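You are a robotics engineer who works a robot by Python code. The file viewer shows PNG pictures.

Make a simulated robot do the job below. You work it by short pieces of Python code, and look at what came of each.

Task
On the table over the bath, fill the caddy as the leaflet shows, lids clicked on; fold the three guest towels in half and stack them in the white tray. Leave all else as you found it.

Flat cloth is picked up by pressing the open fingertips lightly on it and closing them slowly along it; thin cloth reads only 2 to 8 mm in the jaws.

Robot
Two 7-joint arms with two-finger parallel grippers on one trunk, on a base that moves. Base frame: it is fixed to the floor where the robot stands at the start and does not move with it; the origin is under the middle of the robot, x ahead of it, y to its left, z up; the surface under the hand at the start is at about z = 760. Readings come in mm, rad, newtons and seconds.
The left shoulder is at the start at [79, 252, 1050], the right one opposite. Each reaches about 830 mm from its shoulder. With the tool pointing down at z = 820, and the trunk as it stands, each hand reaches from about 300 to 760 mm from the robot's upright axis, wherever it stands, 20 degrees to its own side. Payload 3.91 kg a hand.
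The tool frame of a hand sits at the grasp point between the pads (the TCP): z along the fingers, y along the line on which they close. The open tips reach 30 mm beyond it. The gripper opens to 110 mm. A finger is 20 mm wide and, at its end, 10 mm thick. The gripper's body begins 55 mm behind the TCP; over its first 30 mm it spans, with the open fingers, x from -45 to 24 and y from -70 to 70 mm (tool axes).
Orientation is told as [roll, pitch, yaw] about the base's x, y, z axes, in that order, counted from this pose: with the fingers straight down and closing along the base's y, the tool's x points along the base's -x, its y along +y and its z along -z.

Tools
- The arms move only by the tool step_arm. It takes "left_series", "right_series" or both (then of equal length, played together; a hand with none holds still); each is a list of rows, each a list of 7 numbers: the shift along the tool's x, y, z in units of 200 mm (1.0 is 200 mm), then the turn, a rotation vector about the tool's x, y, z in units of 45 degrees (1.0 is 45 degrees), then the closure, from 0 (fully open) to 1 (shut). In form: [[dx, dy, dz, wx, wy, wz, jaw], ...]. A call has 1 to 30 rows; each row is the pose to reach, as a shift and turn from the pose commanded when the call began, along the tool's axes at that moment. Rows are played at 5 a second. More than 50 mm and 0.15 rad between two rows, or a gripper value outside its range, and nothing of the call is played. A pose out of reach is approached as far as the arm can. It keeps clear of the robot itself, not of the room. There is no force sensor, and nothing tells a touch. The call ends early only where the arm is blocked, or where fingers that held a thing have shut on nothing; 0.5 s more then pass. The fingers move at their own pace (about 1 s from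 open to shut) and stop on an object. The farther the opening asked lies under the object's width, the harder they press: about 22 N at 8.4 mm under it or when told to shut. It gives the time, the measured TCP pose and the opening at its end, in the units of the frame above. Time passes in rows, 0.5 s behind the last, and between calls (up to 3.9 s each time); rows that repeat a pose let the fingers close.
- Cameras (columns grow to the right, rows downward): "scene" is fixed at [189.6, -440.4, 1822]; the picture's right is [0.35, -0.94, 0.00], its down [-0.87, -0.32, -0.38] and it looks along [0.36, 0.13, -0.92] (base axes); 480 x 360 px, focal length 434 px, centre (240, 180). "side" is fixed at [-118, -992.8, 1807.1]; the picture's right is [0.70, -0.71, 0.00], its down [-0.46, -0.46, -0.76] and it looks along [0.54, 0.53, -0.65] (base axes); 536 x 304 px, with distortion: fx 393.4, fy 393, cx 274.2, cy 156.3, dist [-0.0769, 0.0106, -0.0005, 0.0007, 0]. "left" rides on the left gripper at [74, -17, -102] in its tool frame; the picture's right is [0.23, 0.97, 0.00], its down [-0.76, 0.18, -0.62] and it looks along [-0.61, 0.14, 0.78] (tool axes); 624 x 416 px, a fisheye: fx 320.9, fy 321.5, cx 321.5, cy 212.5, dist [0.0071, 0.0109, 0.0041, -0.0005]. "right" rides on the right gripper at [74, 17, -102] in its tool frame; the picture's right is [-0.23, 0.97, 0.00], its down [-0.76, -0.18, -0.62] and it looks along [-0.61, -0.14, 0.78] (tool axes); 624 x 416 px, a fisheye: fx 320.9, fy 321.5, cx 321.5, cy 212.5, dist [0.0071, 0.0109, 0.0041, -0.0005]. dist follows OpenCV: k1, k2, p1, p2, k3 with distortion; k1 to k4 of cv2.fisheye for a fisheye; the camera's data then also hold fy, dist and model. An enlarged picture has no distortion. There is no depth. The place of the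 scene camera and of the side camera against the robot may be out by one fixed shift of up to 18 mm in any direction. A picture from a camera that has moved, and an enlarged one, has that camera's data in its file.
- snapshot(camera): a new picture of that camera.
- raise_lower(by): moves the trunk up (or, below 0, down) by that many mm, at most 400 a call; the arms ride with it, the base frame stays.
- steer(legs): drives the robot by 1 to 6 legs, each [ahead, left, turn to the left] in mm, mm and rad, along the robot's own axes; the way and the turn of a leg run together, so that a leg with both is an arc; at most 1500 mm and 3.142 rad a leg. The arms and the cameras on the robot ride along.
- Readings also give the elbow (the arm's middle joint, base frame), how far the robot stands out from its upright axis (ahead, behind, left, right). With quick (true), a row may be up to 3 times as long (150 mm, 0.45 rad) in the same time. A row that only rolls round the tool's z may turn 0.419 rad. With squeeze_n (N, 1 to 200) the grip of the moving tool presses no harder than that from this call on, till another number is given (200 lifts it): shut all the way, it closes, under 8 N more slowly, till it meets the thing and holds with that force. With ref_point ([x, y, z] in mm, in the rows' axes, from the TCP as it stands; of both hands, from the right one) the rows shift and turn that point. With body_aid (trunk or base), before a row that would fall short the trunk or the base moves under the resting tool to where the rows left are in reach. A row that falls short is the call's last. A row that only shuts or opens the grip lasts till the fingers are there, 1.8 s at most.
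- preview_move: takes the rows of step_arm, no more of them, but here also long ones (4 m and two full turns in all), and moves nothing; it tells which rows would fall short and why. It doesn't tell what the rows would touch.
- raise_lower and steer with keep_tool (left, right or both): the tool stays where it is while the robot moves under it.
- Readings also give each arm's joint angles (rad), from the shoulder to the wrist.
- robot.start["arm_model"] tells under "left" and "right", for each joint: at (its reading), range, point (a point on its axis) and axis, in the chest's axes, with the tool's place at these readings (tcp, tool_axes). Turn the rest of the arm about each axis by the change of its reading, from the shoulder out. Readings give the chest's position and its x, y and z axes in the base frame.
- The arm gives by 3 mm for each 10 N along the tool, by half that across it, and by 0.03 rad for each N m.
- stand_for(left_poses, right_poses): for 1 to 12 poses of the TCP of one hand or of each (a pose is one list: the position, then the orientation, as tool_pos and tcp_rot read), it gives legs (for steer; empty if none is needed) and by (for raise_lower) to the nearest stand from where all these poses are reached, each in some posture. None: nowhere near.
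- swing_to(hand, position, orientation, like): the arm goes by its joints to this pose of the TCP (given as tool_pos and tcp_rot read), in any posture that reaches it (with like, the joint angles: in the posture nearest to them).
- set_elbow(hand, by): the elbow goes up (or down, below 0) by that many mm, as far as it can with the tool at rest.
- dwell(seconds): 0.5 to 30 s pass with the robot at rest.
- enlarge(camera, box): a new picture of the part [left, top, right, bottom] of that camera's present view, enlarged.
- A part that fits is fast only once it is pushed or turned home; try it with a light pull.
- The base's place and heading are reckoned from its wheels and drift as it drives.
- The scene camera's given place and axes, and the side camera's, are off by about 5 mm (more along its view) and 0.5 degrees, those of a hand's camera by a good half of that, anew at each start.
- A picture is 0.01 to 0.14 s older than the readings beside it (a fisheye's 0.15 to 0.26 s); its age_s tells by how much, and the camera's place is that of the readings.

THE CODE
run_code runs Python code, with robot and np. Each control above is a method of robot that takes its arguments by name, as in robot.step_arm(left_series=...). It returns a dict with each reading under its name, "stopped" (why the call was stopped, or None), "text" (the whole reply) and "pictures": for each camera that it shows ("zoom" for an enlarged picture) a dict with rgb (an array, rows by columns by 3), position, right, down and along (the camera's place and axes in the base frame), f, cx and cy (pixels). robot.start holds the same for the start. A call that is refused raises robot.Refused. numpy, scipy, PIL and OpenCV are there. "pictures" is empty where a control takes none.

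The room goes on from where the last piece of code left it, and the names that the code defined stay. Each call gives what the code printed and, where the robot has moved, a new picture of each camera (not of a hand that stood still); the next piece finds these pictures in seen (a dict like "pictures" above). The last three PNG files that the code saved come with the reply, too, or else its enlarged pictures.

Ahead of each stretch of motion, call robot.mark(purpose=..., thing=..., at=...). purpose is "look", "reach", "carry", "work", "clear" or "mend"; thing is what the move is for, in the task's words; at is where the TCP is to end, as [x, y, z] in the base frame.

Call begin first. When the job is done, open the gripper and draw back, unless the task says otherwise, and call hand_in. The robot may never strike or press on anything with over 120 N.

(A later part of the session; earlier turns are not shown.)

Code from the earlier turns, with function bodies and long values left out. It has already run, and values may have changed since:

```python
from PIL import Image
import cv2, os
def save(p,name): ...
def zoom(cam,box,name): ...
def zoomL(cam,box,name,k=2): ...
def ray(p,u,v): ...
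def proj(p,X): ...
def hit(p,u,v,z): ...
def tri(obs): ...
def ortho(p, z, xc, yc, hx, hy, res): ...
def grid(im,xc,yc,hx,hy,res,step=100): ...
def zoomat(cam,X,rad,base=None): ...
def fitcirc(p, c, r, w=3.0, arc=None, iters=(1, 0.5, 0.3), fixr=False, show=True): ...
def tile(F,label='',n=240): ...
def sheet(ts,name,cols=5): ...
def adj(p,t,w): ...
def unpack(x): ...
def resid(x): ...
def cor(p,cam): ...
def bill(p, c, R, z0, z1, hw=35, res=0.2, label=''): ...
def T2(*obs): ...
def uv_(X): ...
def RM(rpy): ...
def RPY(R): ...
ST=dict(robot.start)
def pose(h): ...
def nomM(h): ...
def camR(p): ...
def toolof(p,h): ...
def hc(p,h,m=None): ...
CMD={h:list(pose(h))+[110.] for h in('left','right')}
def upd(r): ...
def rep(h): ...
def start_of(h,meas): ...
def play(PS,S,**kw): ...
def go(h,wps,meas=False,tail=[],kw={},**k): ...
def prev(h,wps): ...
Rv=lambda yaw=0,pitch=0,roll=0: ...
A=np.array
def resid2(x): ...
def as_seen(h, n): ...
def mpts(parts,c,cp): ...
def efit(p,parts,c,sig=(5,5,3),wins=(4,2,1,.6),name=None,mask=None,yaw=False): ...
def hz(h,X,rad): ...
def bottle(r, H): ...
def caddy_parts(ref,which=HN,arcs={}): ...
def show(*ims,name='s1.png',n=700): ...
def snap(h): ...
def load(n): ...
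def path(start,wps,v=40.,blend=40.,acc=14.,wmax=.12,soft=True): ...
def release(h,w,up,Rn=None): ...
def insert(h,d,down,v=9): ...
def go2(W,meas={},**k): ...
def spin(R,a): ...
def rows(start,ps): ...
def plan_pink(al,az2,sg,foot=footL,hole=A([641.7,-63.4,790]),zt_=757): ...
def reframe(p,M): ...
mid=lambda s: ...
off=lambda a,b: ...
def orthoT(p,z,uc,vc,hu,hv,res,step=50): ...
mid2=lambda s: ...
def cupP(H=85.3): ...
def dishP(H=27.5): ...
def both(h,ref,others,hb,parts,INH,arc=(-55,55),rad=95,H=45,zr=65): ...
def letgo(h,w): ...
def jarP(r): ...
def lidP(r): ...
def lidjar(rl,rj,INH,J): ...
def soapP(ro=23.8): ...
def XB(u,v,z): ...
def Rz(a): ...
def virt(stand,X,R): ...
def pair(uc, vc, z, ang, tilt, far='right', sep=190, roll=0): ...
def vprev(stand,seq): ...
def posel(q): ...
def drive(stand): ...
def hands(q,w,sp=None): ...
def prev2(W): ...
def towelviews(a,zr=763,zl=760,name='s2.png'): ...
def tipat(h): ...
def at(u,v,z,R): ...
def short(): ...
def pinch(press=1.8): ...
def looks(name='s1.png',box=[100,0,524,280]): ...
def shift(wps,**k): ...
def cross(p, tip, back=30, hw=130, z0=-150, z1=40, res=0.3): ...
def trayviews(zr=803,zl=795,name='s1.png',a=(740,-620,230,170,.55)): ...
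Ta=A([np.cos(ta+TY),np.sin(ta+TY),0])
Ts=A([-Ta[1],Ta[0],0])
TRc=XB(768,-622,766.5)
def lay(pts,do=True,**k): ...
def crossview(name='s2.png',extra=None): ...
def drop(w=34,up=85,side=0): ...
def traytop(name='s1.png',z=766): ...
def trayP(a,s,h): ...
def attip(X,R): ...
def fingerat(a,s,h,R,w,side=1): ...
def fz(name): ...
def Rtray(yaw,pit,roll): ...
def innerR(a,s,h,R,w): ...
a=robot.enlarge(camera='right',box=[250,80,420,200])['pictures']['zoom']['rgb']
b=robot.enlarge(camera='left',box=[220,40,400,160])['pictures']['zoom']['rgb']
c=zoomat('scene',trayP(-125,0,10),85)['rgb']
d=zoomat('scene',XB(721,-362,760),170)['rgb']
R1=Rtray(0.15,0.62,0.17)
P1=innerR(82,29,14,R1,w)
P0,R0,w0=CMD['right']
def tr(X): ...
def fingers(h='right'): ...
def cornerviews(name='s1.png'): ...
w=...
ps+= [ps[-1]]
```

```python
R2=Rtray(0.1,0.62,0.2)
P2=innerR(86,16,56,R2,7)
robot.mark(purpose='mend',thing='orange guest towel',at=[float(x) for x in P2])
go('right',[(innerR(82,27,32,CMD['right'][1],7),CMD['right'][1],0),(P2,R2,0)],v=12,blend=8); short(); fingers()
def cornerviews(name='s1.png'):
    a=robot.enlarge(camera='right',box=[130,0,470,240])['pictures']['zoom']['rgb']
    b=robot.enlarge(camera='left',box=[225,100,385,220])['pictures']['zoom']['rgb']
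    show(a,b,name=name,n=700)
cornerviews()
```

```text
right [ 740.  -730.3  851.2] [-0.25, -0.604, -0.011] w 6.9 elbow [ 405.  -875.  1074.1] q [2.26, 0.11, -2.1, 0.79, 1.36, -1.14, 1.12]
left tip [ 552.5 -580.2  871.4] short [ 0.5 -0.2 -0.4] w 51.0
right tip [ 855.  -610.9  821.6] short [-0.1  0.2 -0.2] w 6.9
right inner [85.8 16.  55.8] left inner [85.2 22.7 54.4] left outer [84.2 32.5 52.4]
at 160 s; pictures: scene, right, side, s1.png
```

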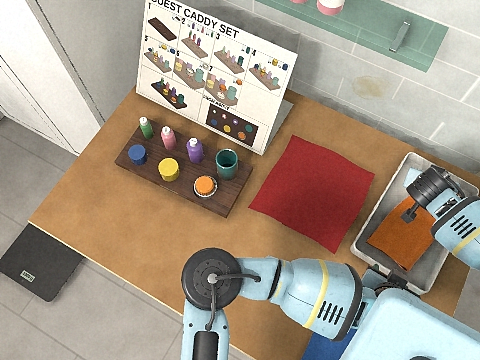

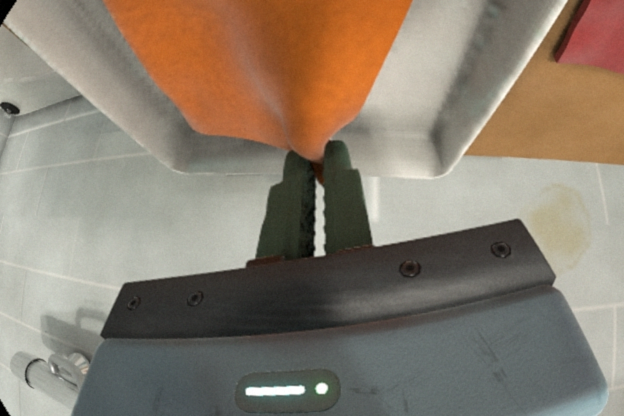

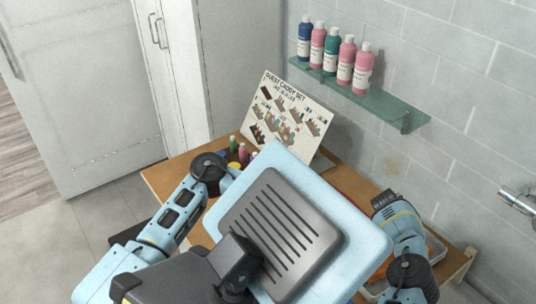

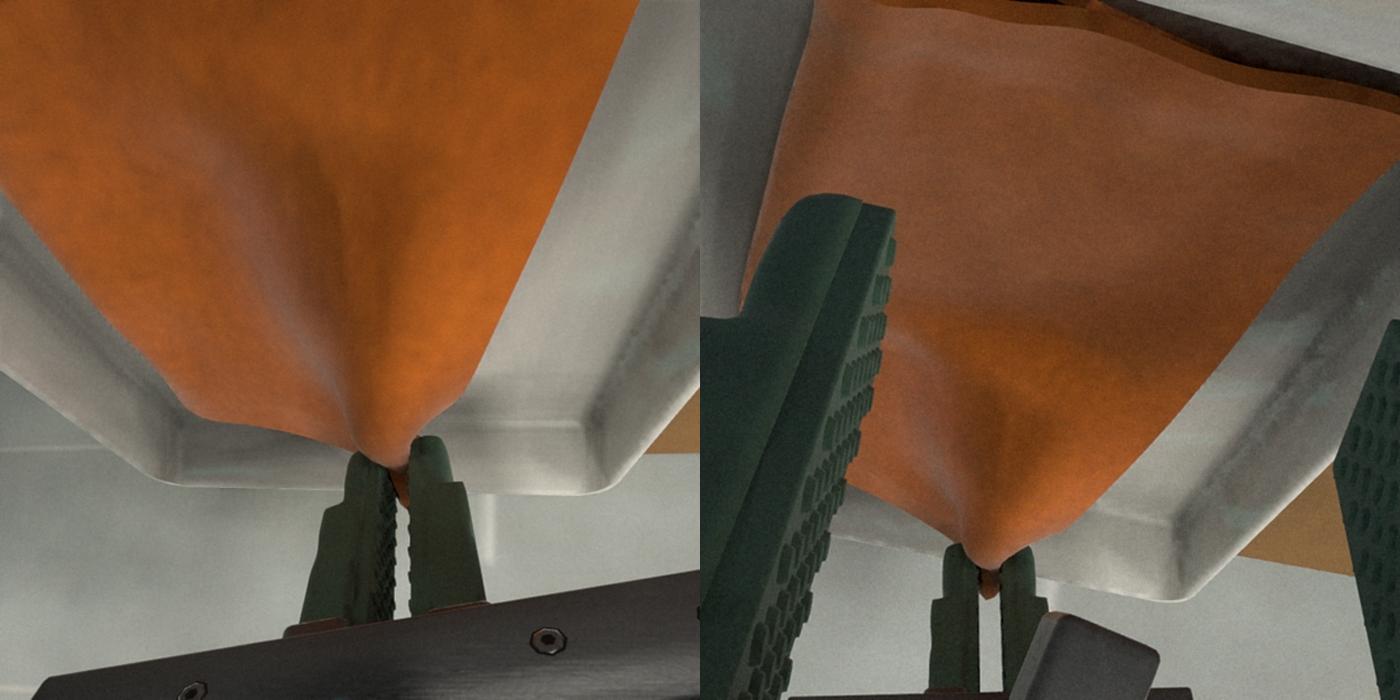

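```python
c=zoomat('scene',trayP(0,0,20),170)['rgb']
d=zoomat('side',trayP(0,0,20),200)['rgb']
show(c,d,name='s2.png',n=760)
traytop(name='s1.png',z=772)
```

```text
at 160 s; pictures: s1.png
```

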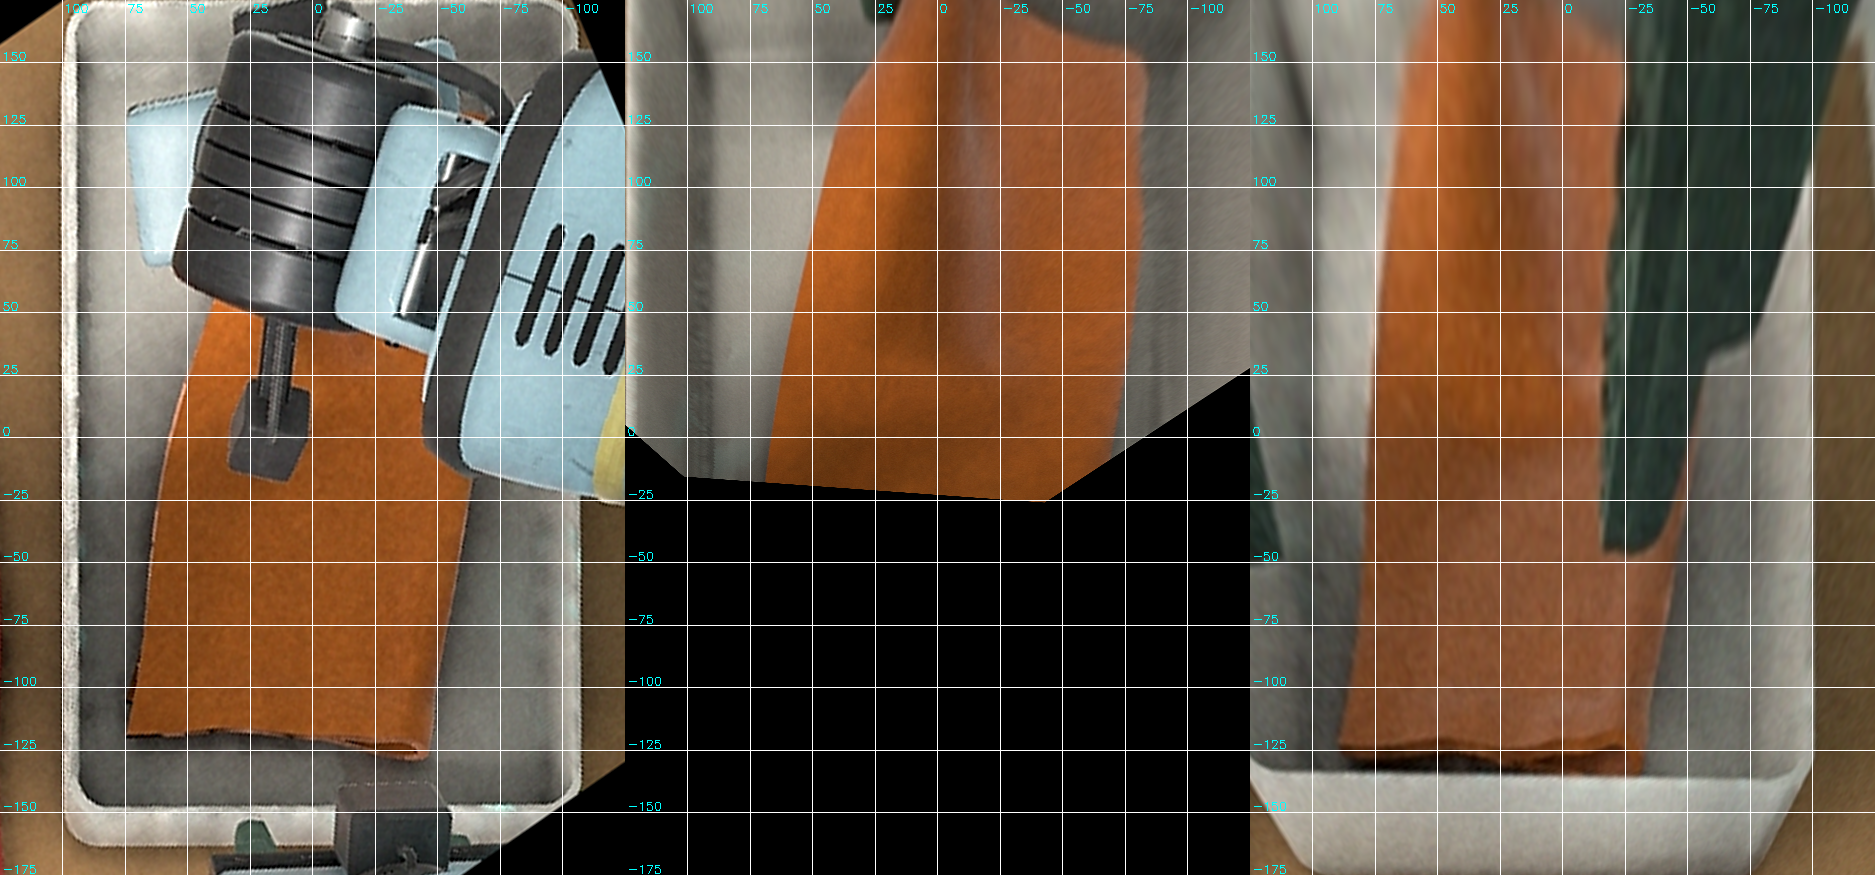

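View /workdir/runs/start0/s2.png

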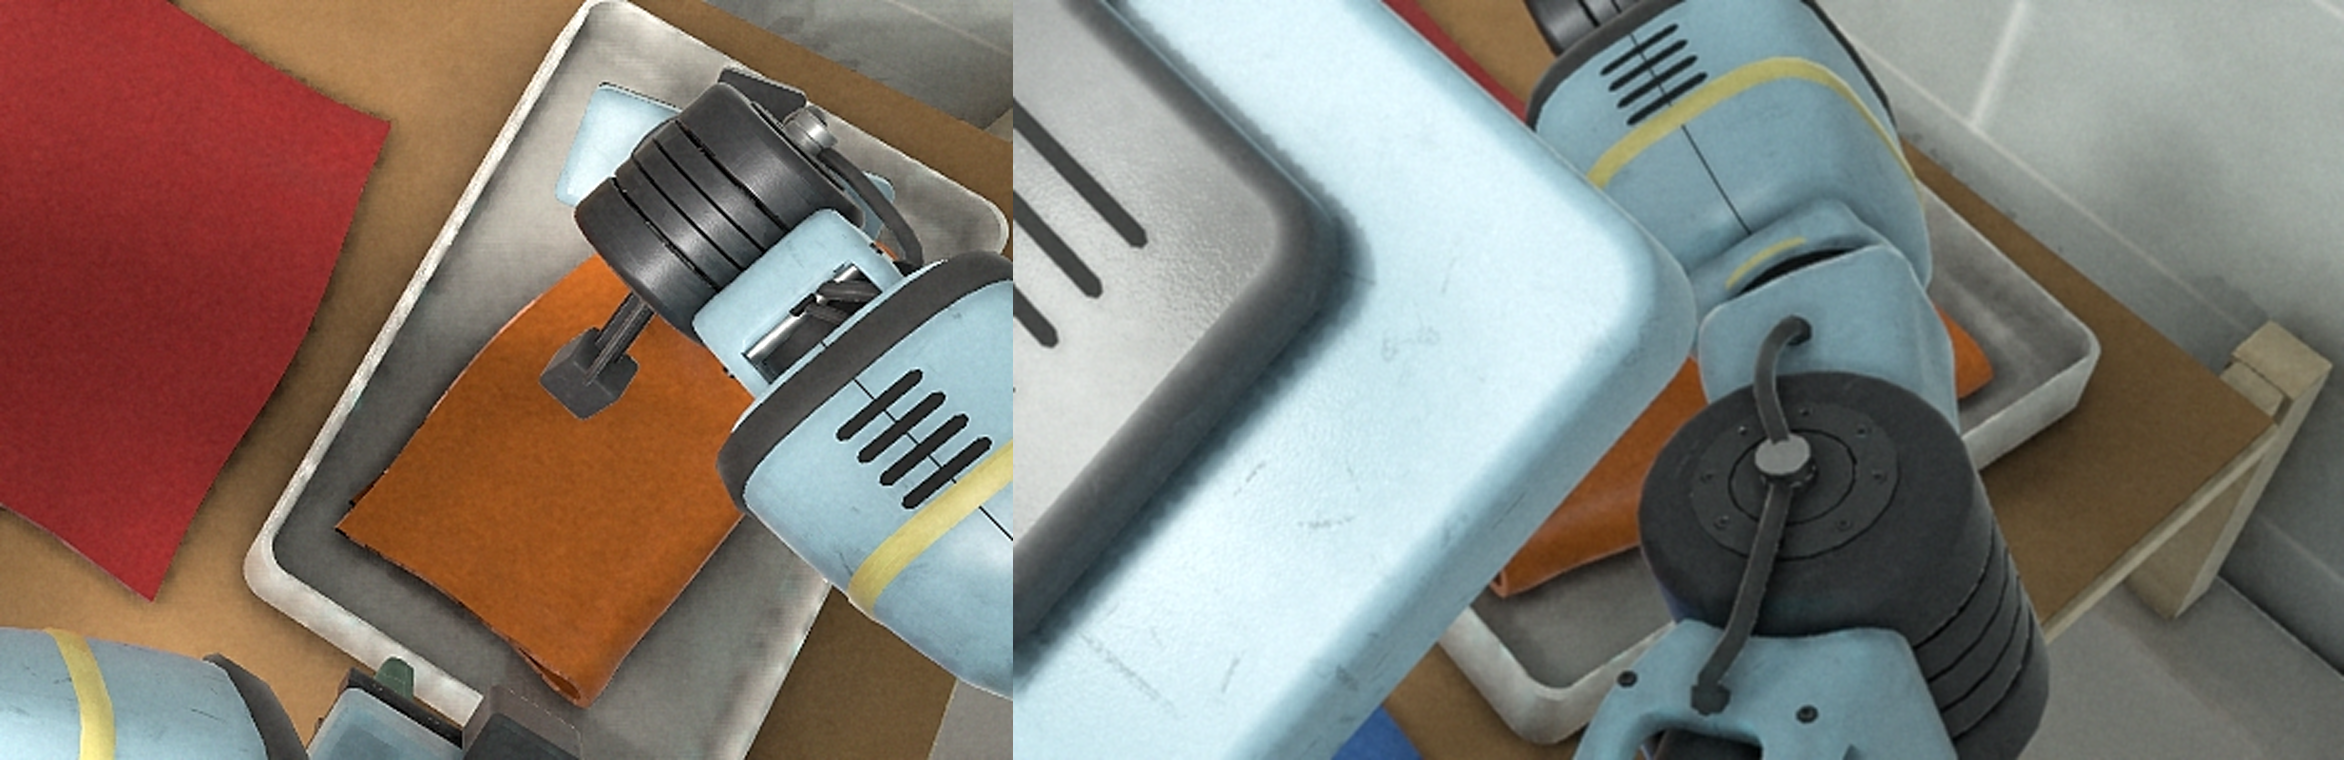

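```python
R3=Rtray(0.0,0.66,0.15)
P3=innerR(100,-22,66,R3,7)
prev('right',[(P3,R3,0)])
robot.mark(purpose='mend',thing='orange guest towel',at=[float(x) for x in P3])
go('right',[(P3,R3,0)],v=12); short(); fingers()
traytop(name='s1.png',z=770)
```

```text
every row is in reach
right [ 744.  -770.9  861.5] [-0.188, -0.644, -0.133] w 6.7 elbow [ 408.1 -913.  1086. ] q [2.3, 0.22, -2.1, 0.92, 1.31, -1.13, 1.24]
left tip [ 552.6 -580.1  871.4] short [ 0.6 -0.1 -0.4] w 51.0
right tip [ 865.9 -649.6  831.9] short [0.3 0.3 0. ] w 6.7
right inner [100.1 -21.4  65.9] left inner [100.  -14.8  64.9] left outer [100.   -4.9  63.4]
at 162 s; pictures: scene, right, side, s1.png
```

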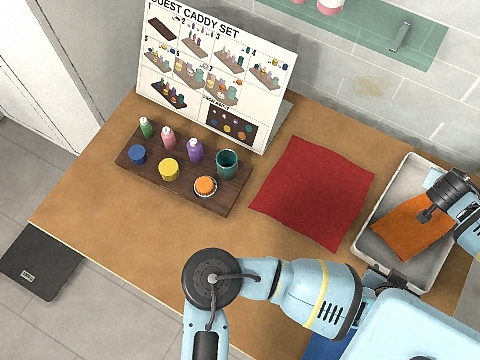

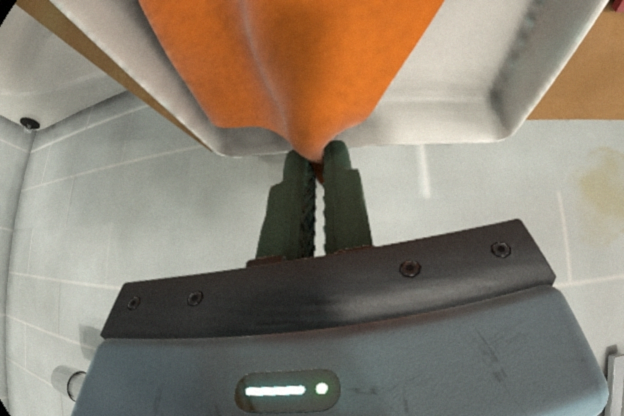

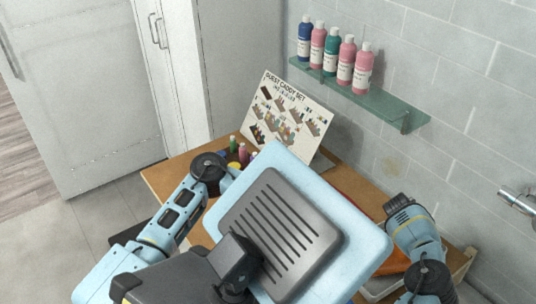

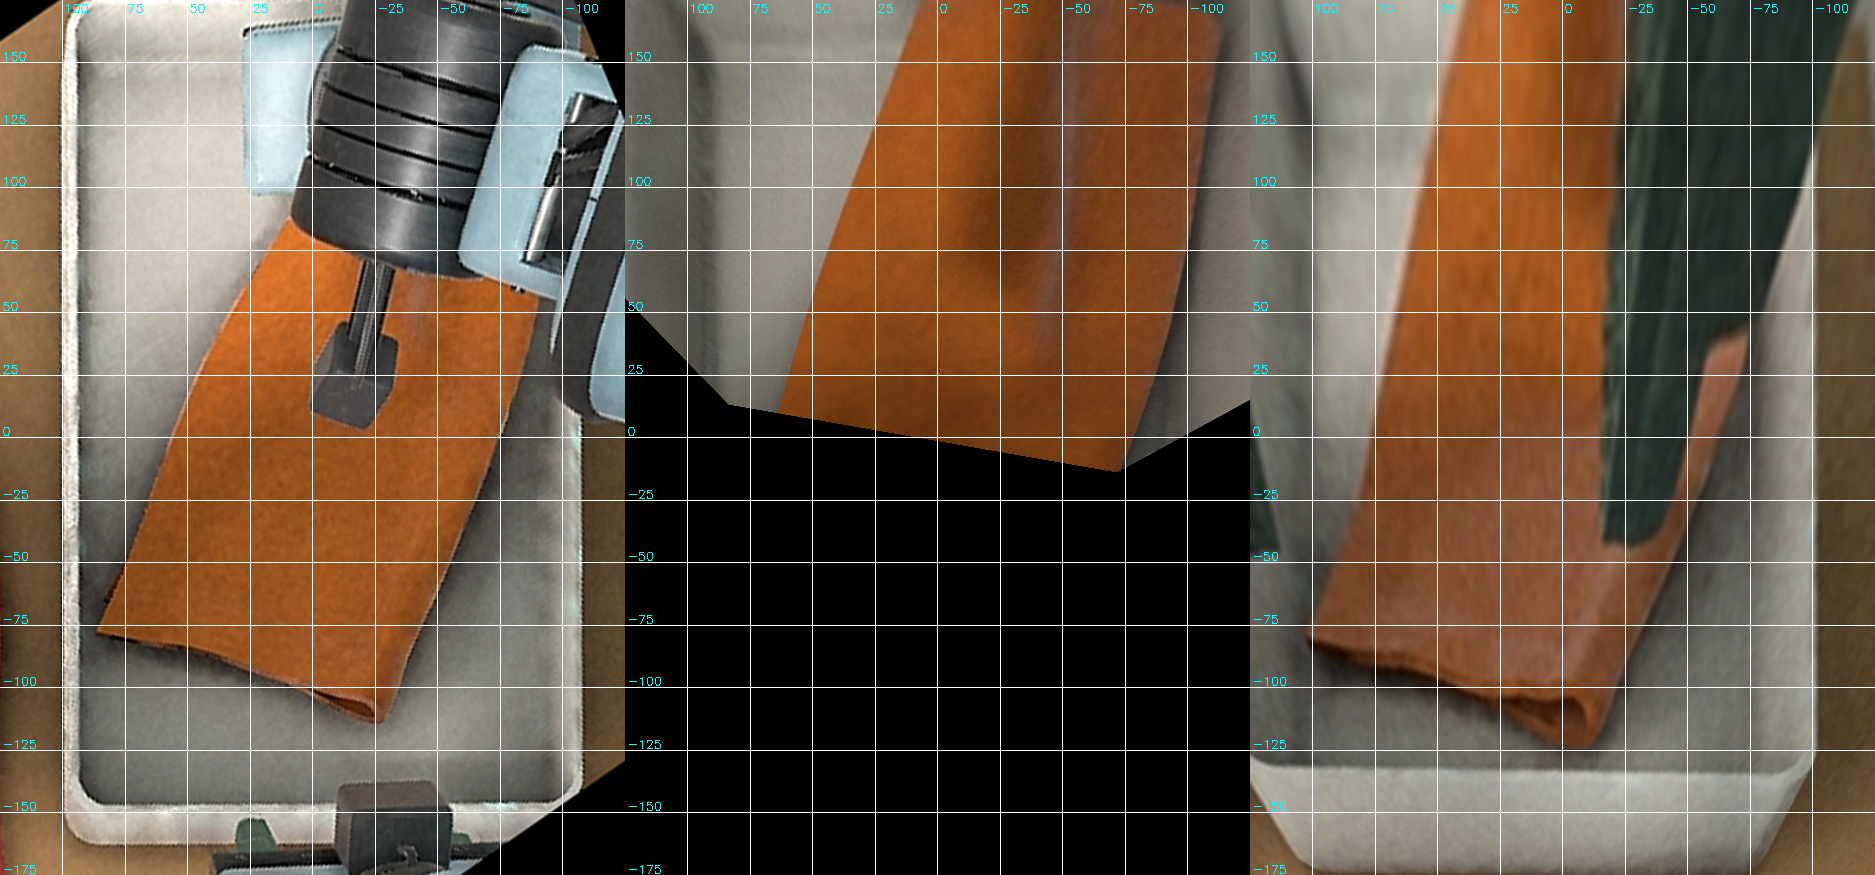

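```python
c=zoomat('scene',trayP(40,0,30),120)['rgb']
d=zoomat('side',trayP(40,-30,30),150)['rgb']
b=robot.enlarge(camera='left',box=[225,70,385,220])['pictures']['zoom']['rgb']
a=robot.enlarge(camera='right',box=[130,0,470,240])['pictures']['zoom']['rgb']
Image.fromarray(np.vstack([np.hstack([cv2.resize(i,(800,600)) for i in r]) for r in((c,d),(b,a))])).save('s1.png')
```

```text
at 162 s; pictures: s1.png
```

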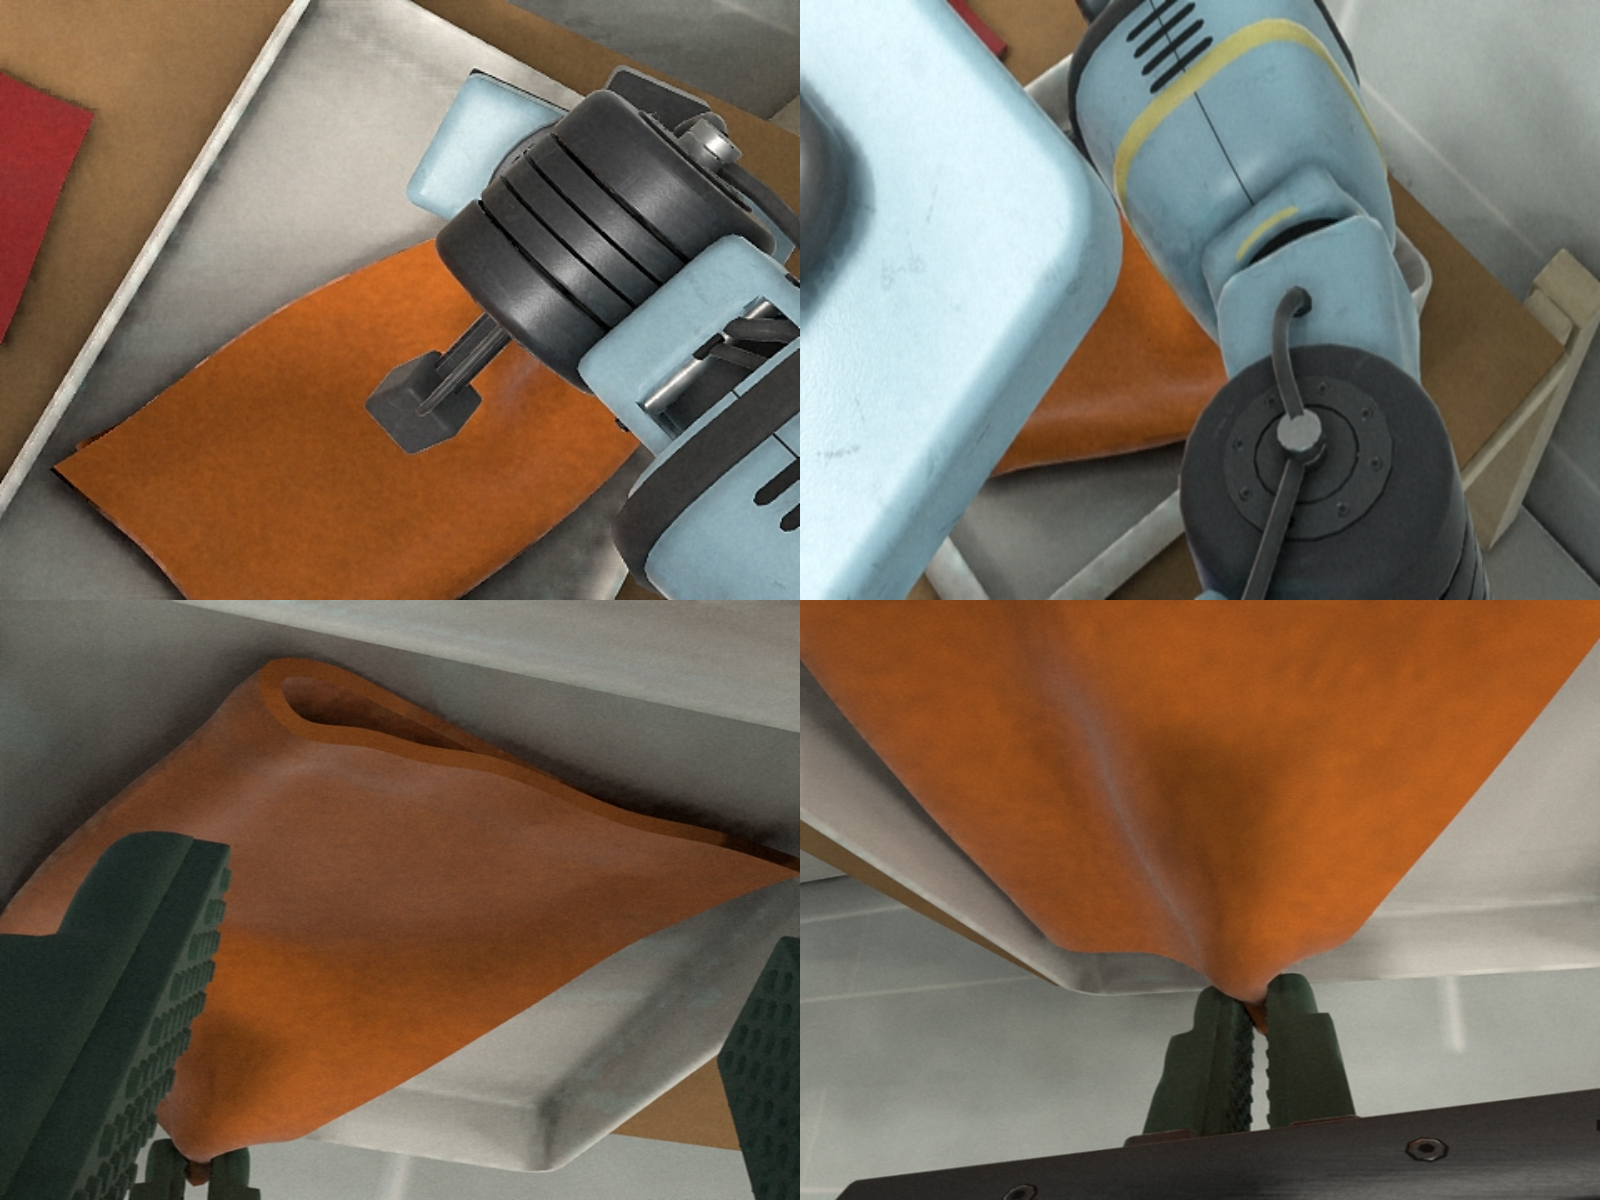

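```python
R4=Rtray(0.0,0.62,0.15)
P4=innerR(52,-6,54,R4,7)
prev('right',[(P4,R4,0)])
robot.mark(purpose='mend',thing='orange guest towel',at=[float(x) for x in P4])
go('right',[(P4,R4,0)],v=14); short(); fingers()
traytop(name='s1.png',z=770)
```

```text
every row is in reach
right [ 702.7 -744.1  850.3] [-0.189, -0.614, -0.148] w 6.7 elbow [ 407.  -911.8 1099. ] q [2.34, 0.22, -2.14, 1.09, 1.31, -1.19, 1.4]
left tip [ 552.5 -580.2  871.4] short [ 0.5 -0.2 -0.4] w 51.0
right tip [ 819.9 -629.8  820.5] short [ 0.3 -0.2  0.4] w 6.7
right inner [52.4 -6.1 54.5] left inner [52.4  0.5 53.4] left outer [52.4 10.4 51.9]
at 163 s; pictures: scene, right, side, s1.png
```

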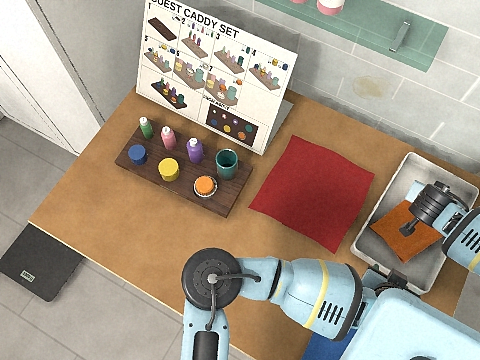

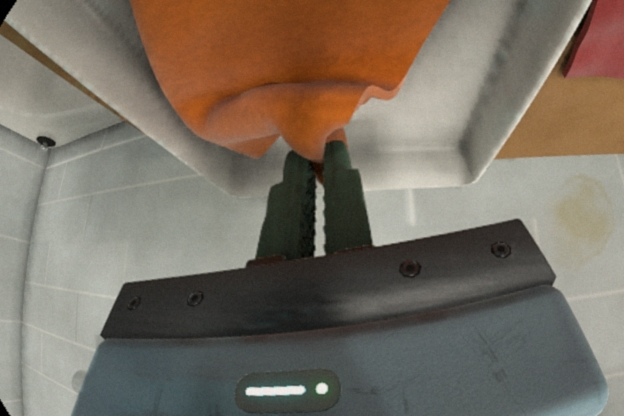

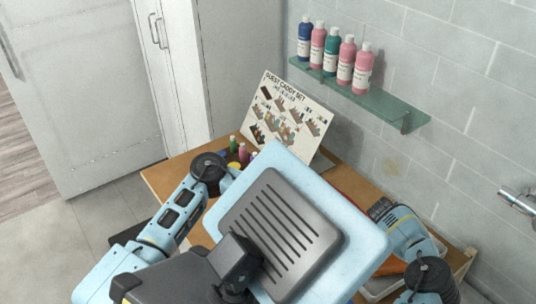

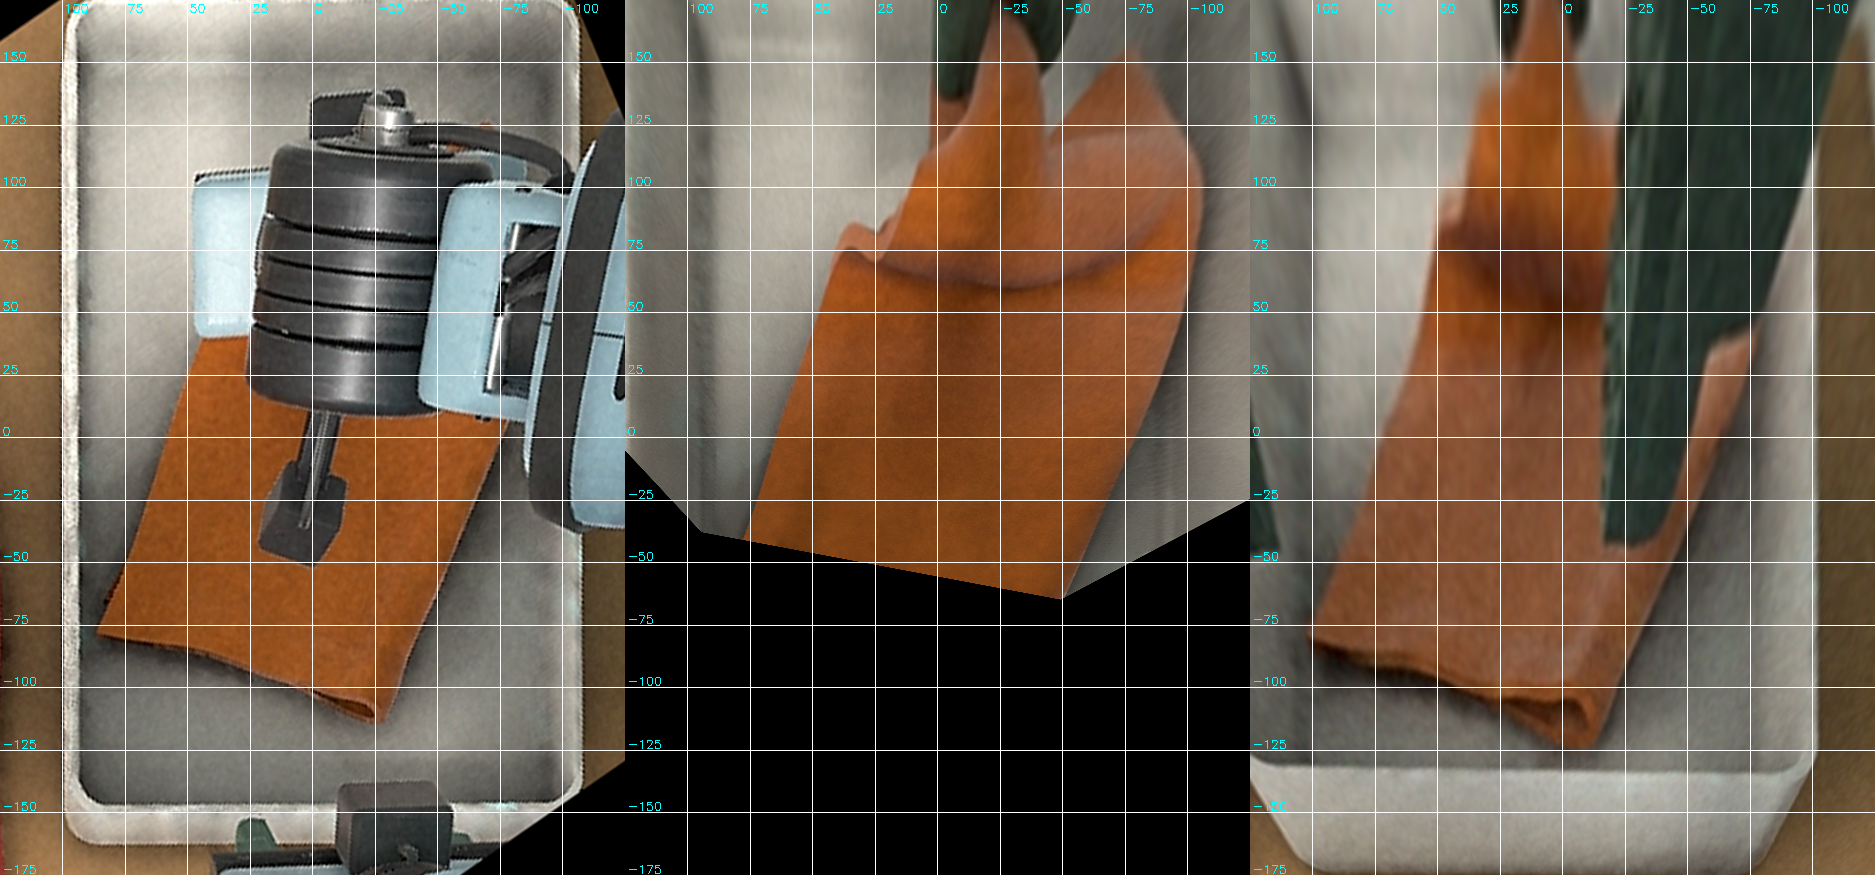

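```python
a=robot.enlarge(camera='right',box=[220,40,430,210])['pictures']['zoom']['rgb']
b=robot.enlarge(camera='left',box=[235,110,355,220])['pictures']['zoom']['rgb']
show(a,b,name='s1.png',n=850)
```

```text
at 163 s; pictures: s1.png
```

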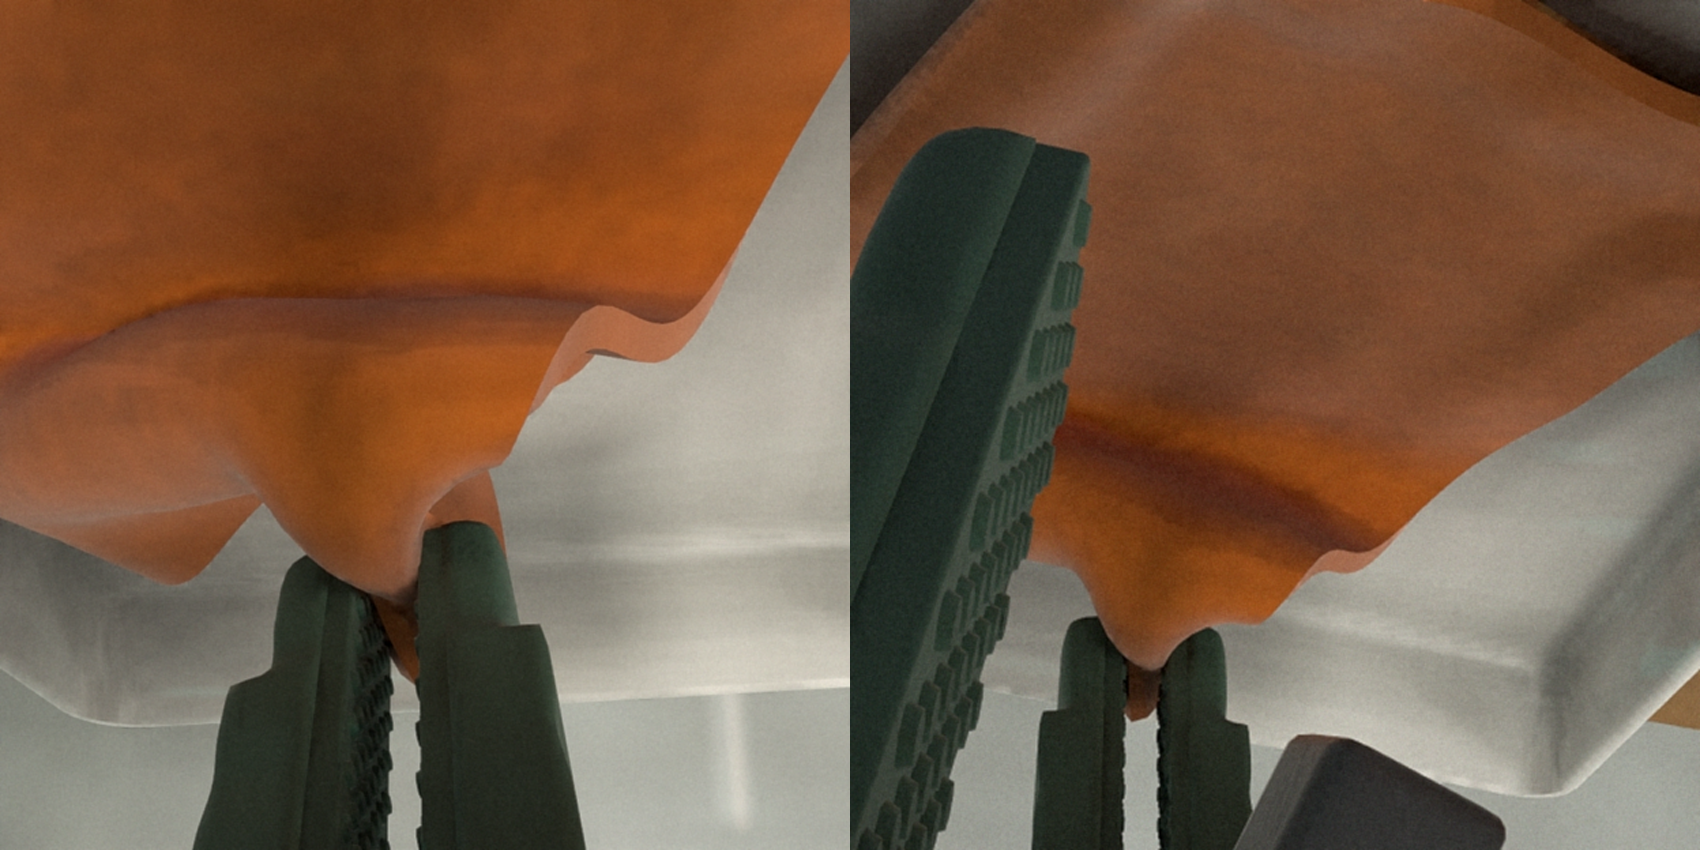

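```python
R5=Rtray(0.1,0.64,0.15); P5=innerR(104,20,42,R5,7)
RLa=Rtray(-0.2,0.6,0); RLb=Rtray(0.15,0.6,0)
LO=A([-3,12,0.])
def lt(a,s,h,R): return attip(trayP(a+LO[0],s+LO[1],h),R)
Wl=[(lt(-110,24,70,RLa),RLa,44),(lt(-76,22,30,RLa),RLa,44),(lt(-76,22,6,RLa),RLa,44,7)]
Wr=[(P5,R5,0)]
prev2({'left':Wl+[(lt(-108,0,6,RLb),RLb,44)],'right':Wr*3+[(innerR(92,30,20,R5,7),R5,0)]})
print(tr(CMD['left'][0]+CMD['left'][1]@A([10,0,30])))
```

```text
every row is in reach
[-219.    21.1  105.3]
at 163 s; pictures: scene, side
```

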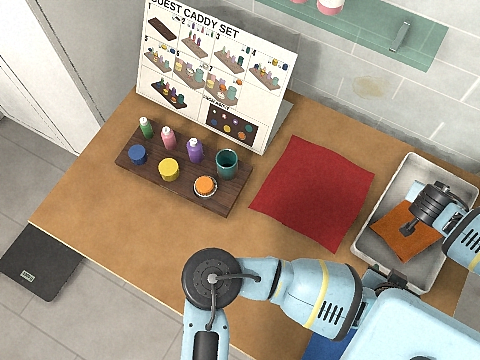

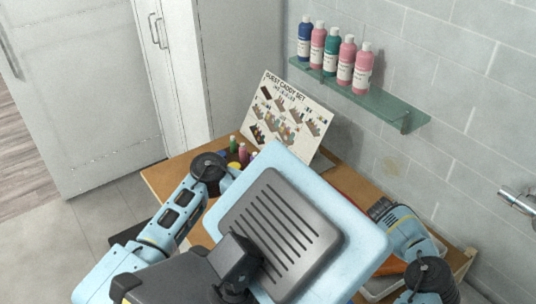

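```python
robot.mark(purpose='mend',thing='orange guest towel',at=[float(x) for x in Wl[-1][0]])
go2({'left':Wl,'right':Wr},v=24,blend=15); short(); traytop(z=772)
```

```text
left [ 584.9 -678.1  802.8] [0.002, -0.599, -0.456] w 45.0 elbow [ 309.1 -391.1 1030.1] q [2.1, 0.03, -1.8, 1.25, -1.96, 0.86, -2.37]
right [ 757.7 -732.4  837.9] [-0.185, -0.63, -0.047] w 6.7 elbow [ 404.9 -869.1 1054.9] q [2.2, 0.09, -2.06, 0.68, 1.34, -1.06, 1.08]
left tip [ 692.6 -580.1  772.4] short [ 0.1  0.4 -0.1] w 45.0
right tip [ 873.3 -608.5  808.2] short [0.  0.1 0.2] w 6.7
at 166 s; pictures: scene, right, left, side, s1.png
```

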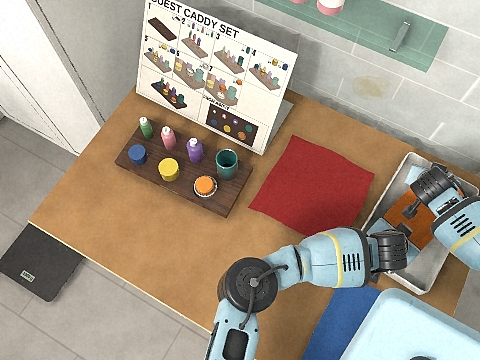

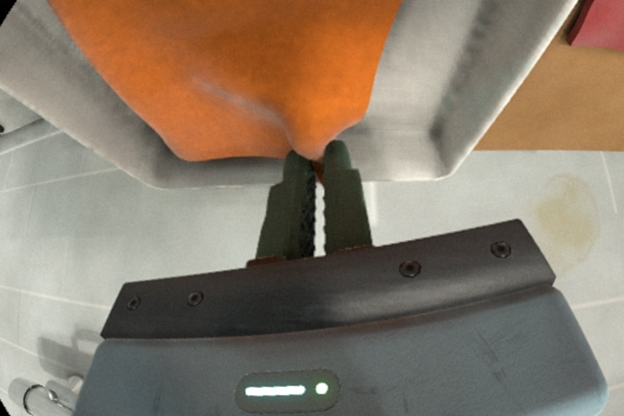

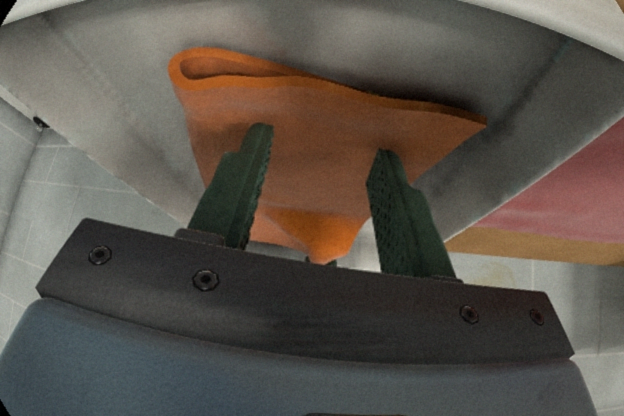

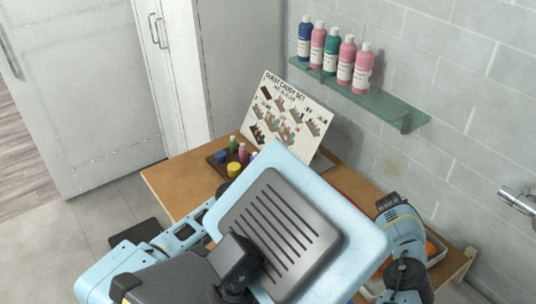

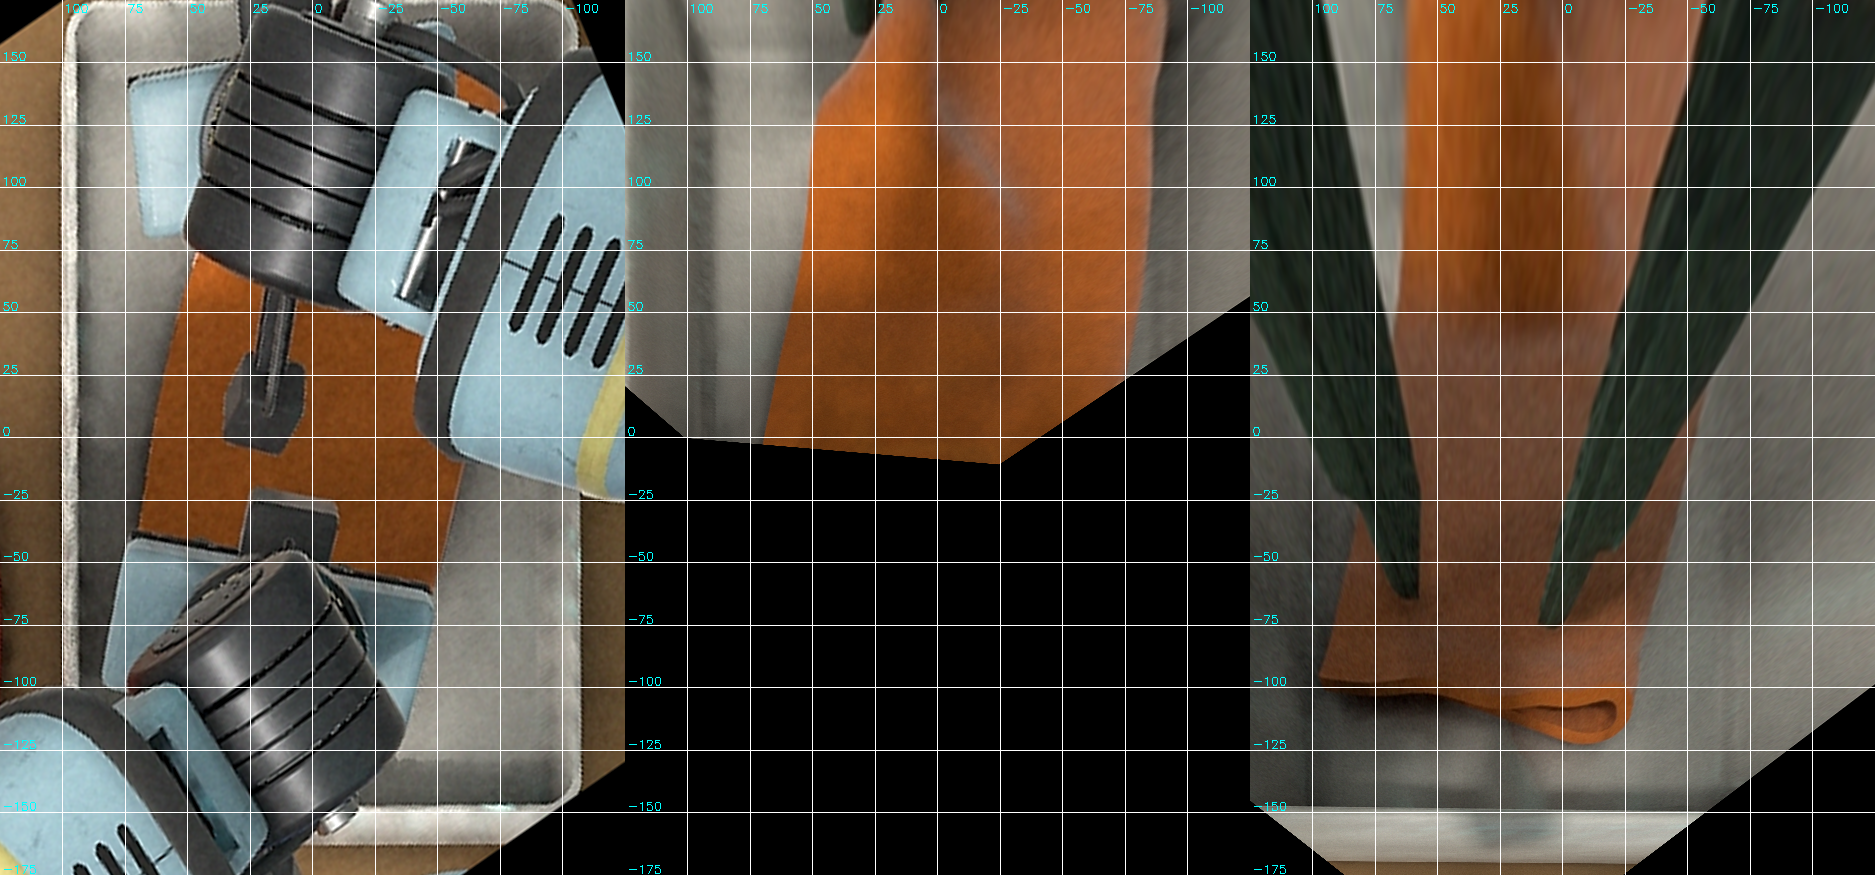

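```python
RLb=Rtray(0.01,0.6,0)
robot.mark(purpose='mend',thing='orange guest towel',at=[float(x) for x in lt(-98,4,1,RLb)])
hh=0.5
go('left',[(lt(-76,22,hh,RLa),RLa,44)],v=6); sh=pose('left')[0][2]-CMD['left'][0][2]; print('short',sh)
if sh>0.7:
    hh=hh+sh-1.6
    go2({'left':[(lt(-98,4,hh,RLb),RLb,44)],'right':[(innerR(97,27,24,R5,7),R5,0)]},v=8)
short(); fingers(); traytop(z=772)
```

```text
left [ 585.2 -678.7  797.7] [0.002, -0.6, -0.455] w 44.0 elbow [ 309.2 -392.1 1026.9] q [2.09, 0.02, -1.81, 1.24, -1.96, 0.85, -2.37]
short 0.293506818759397
left tip [ 693.  -580.7  767.3] short [ 0.4 -0.2  0.3] w 44.0
right tip [ 873.3 -608.6  808.2] short [-0.1 -0.   0.2] w 6.7
right inner [103.8  20.1  42.2] left inner [103.2  26.7  41.2] left outer [102.2  36.5  39.7]
at 167 s; pictures: scene, left, side, s1.png
```

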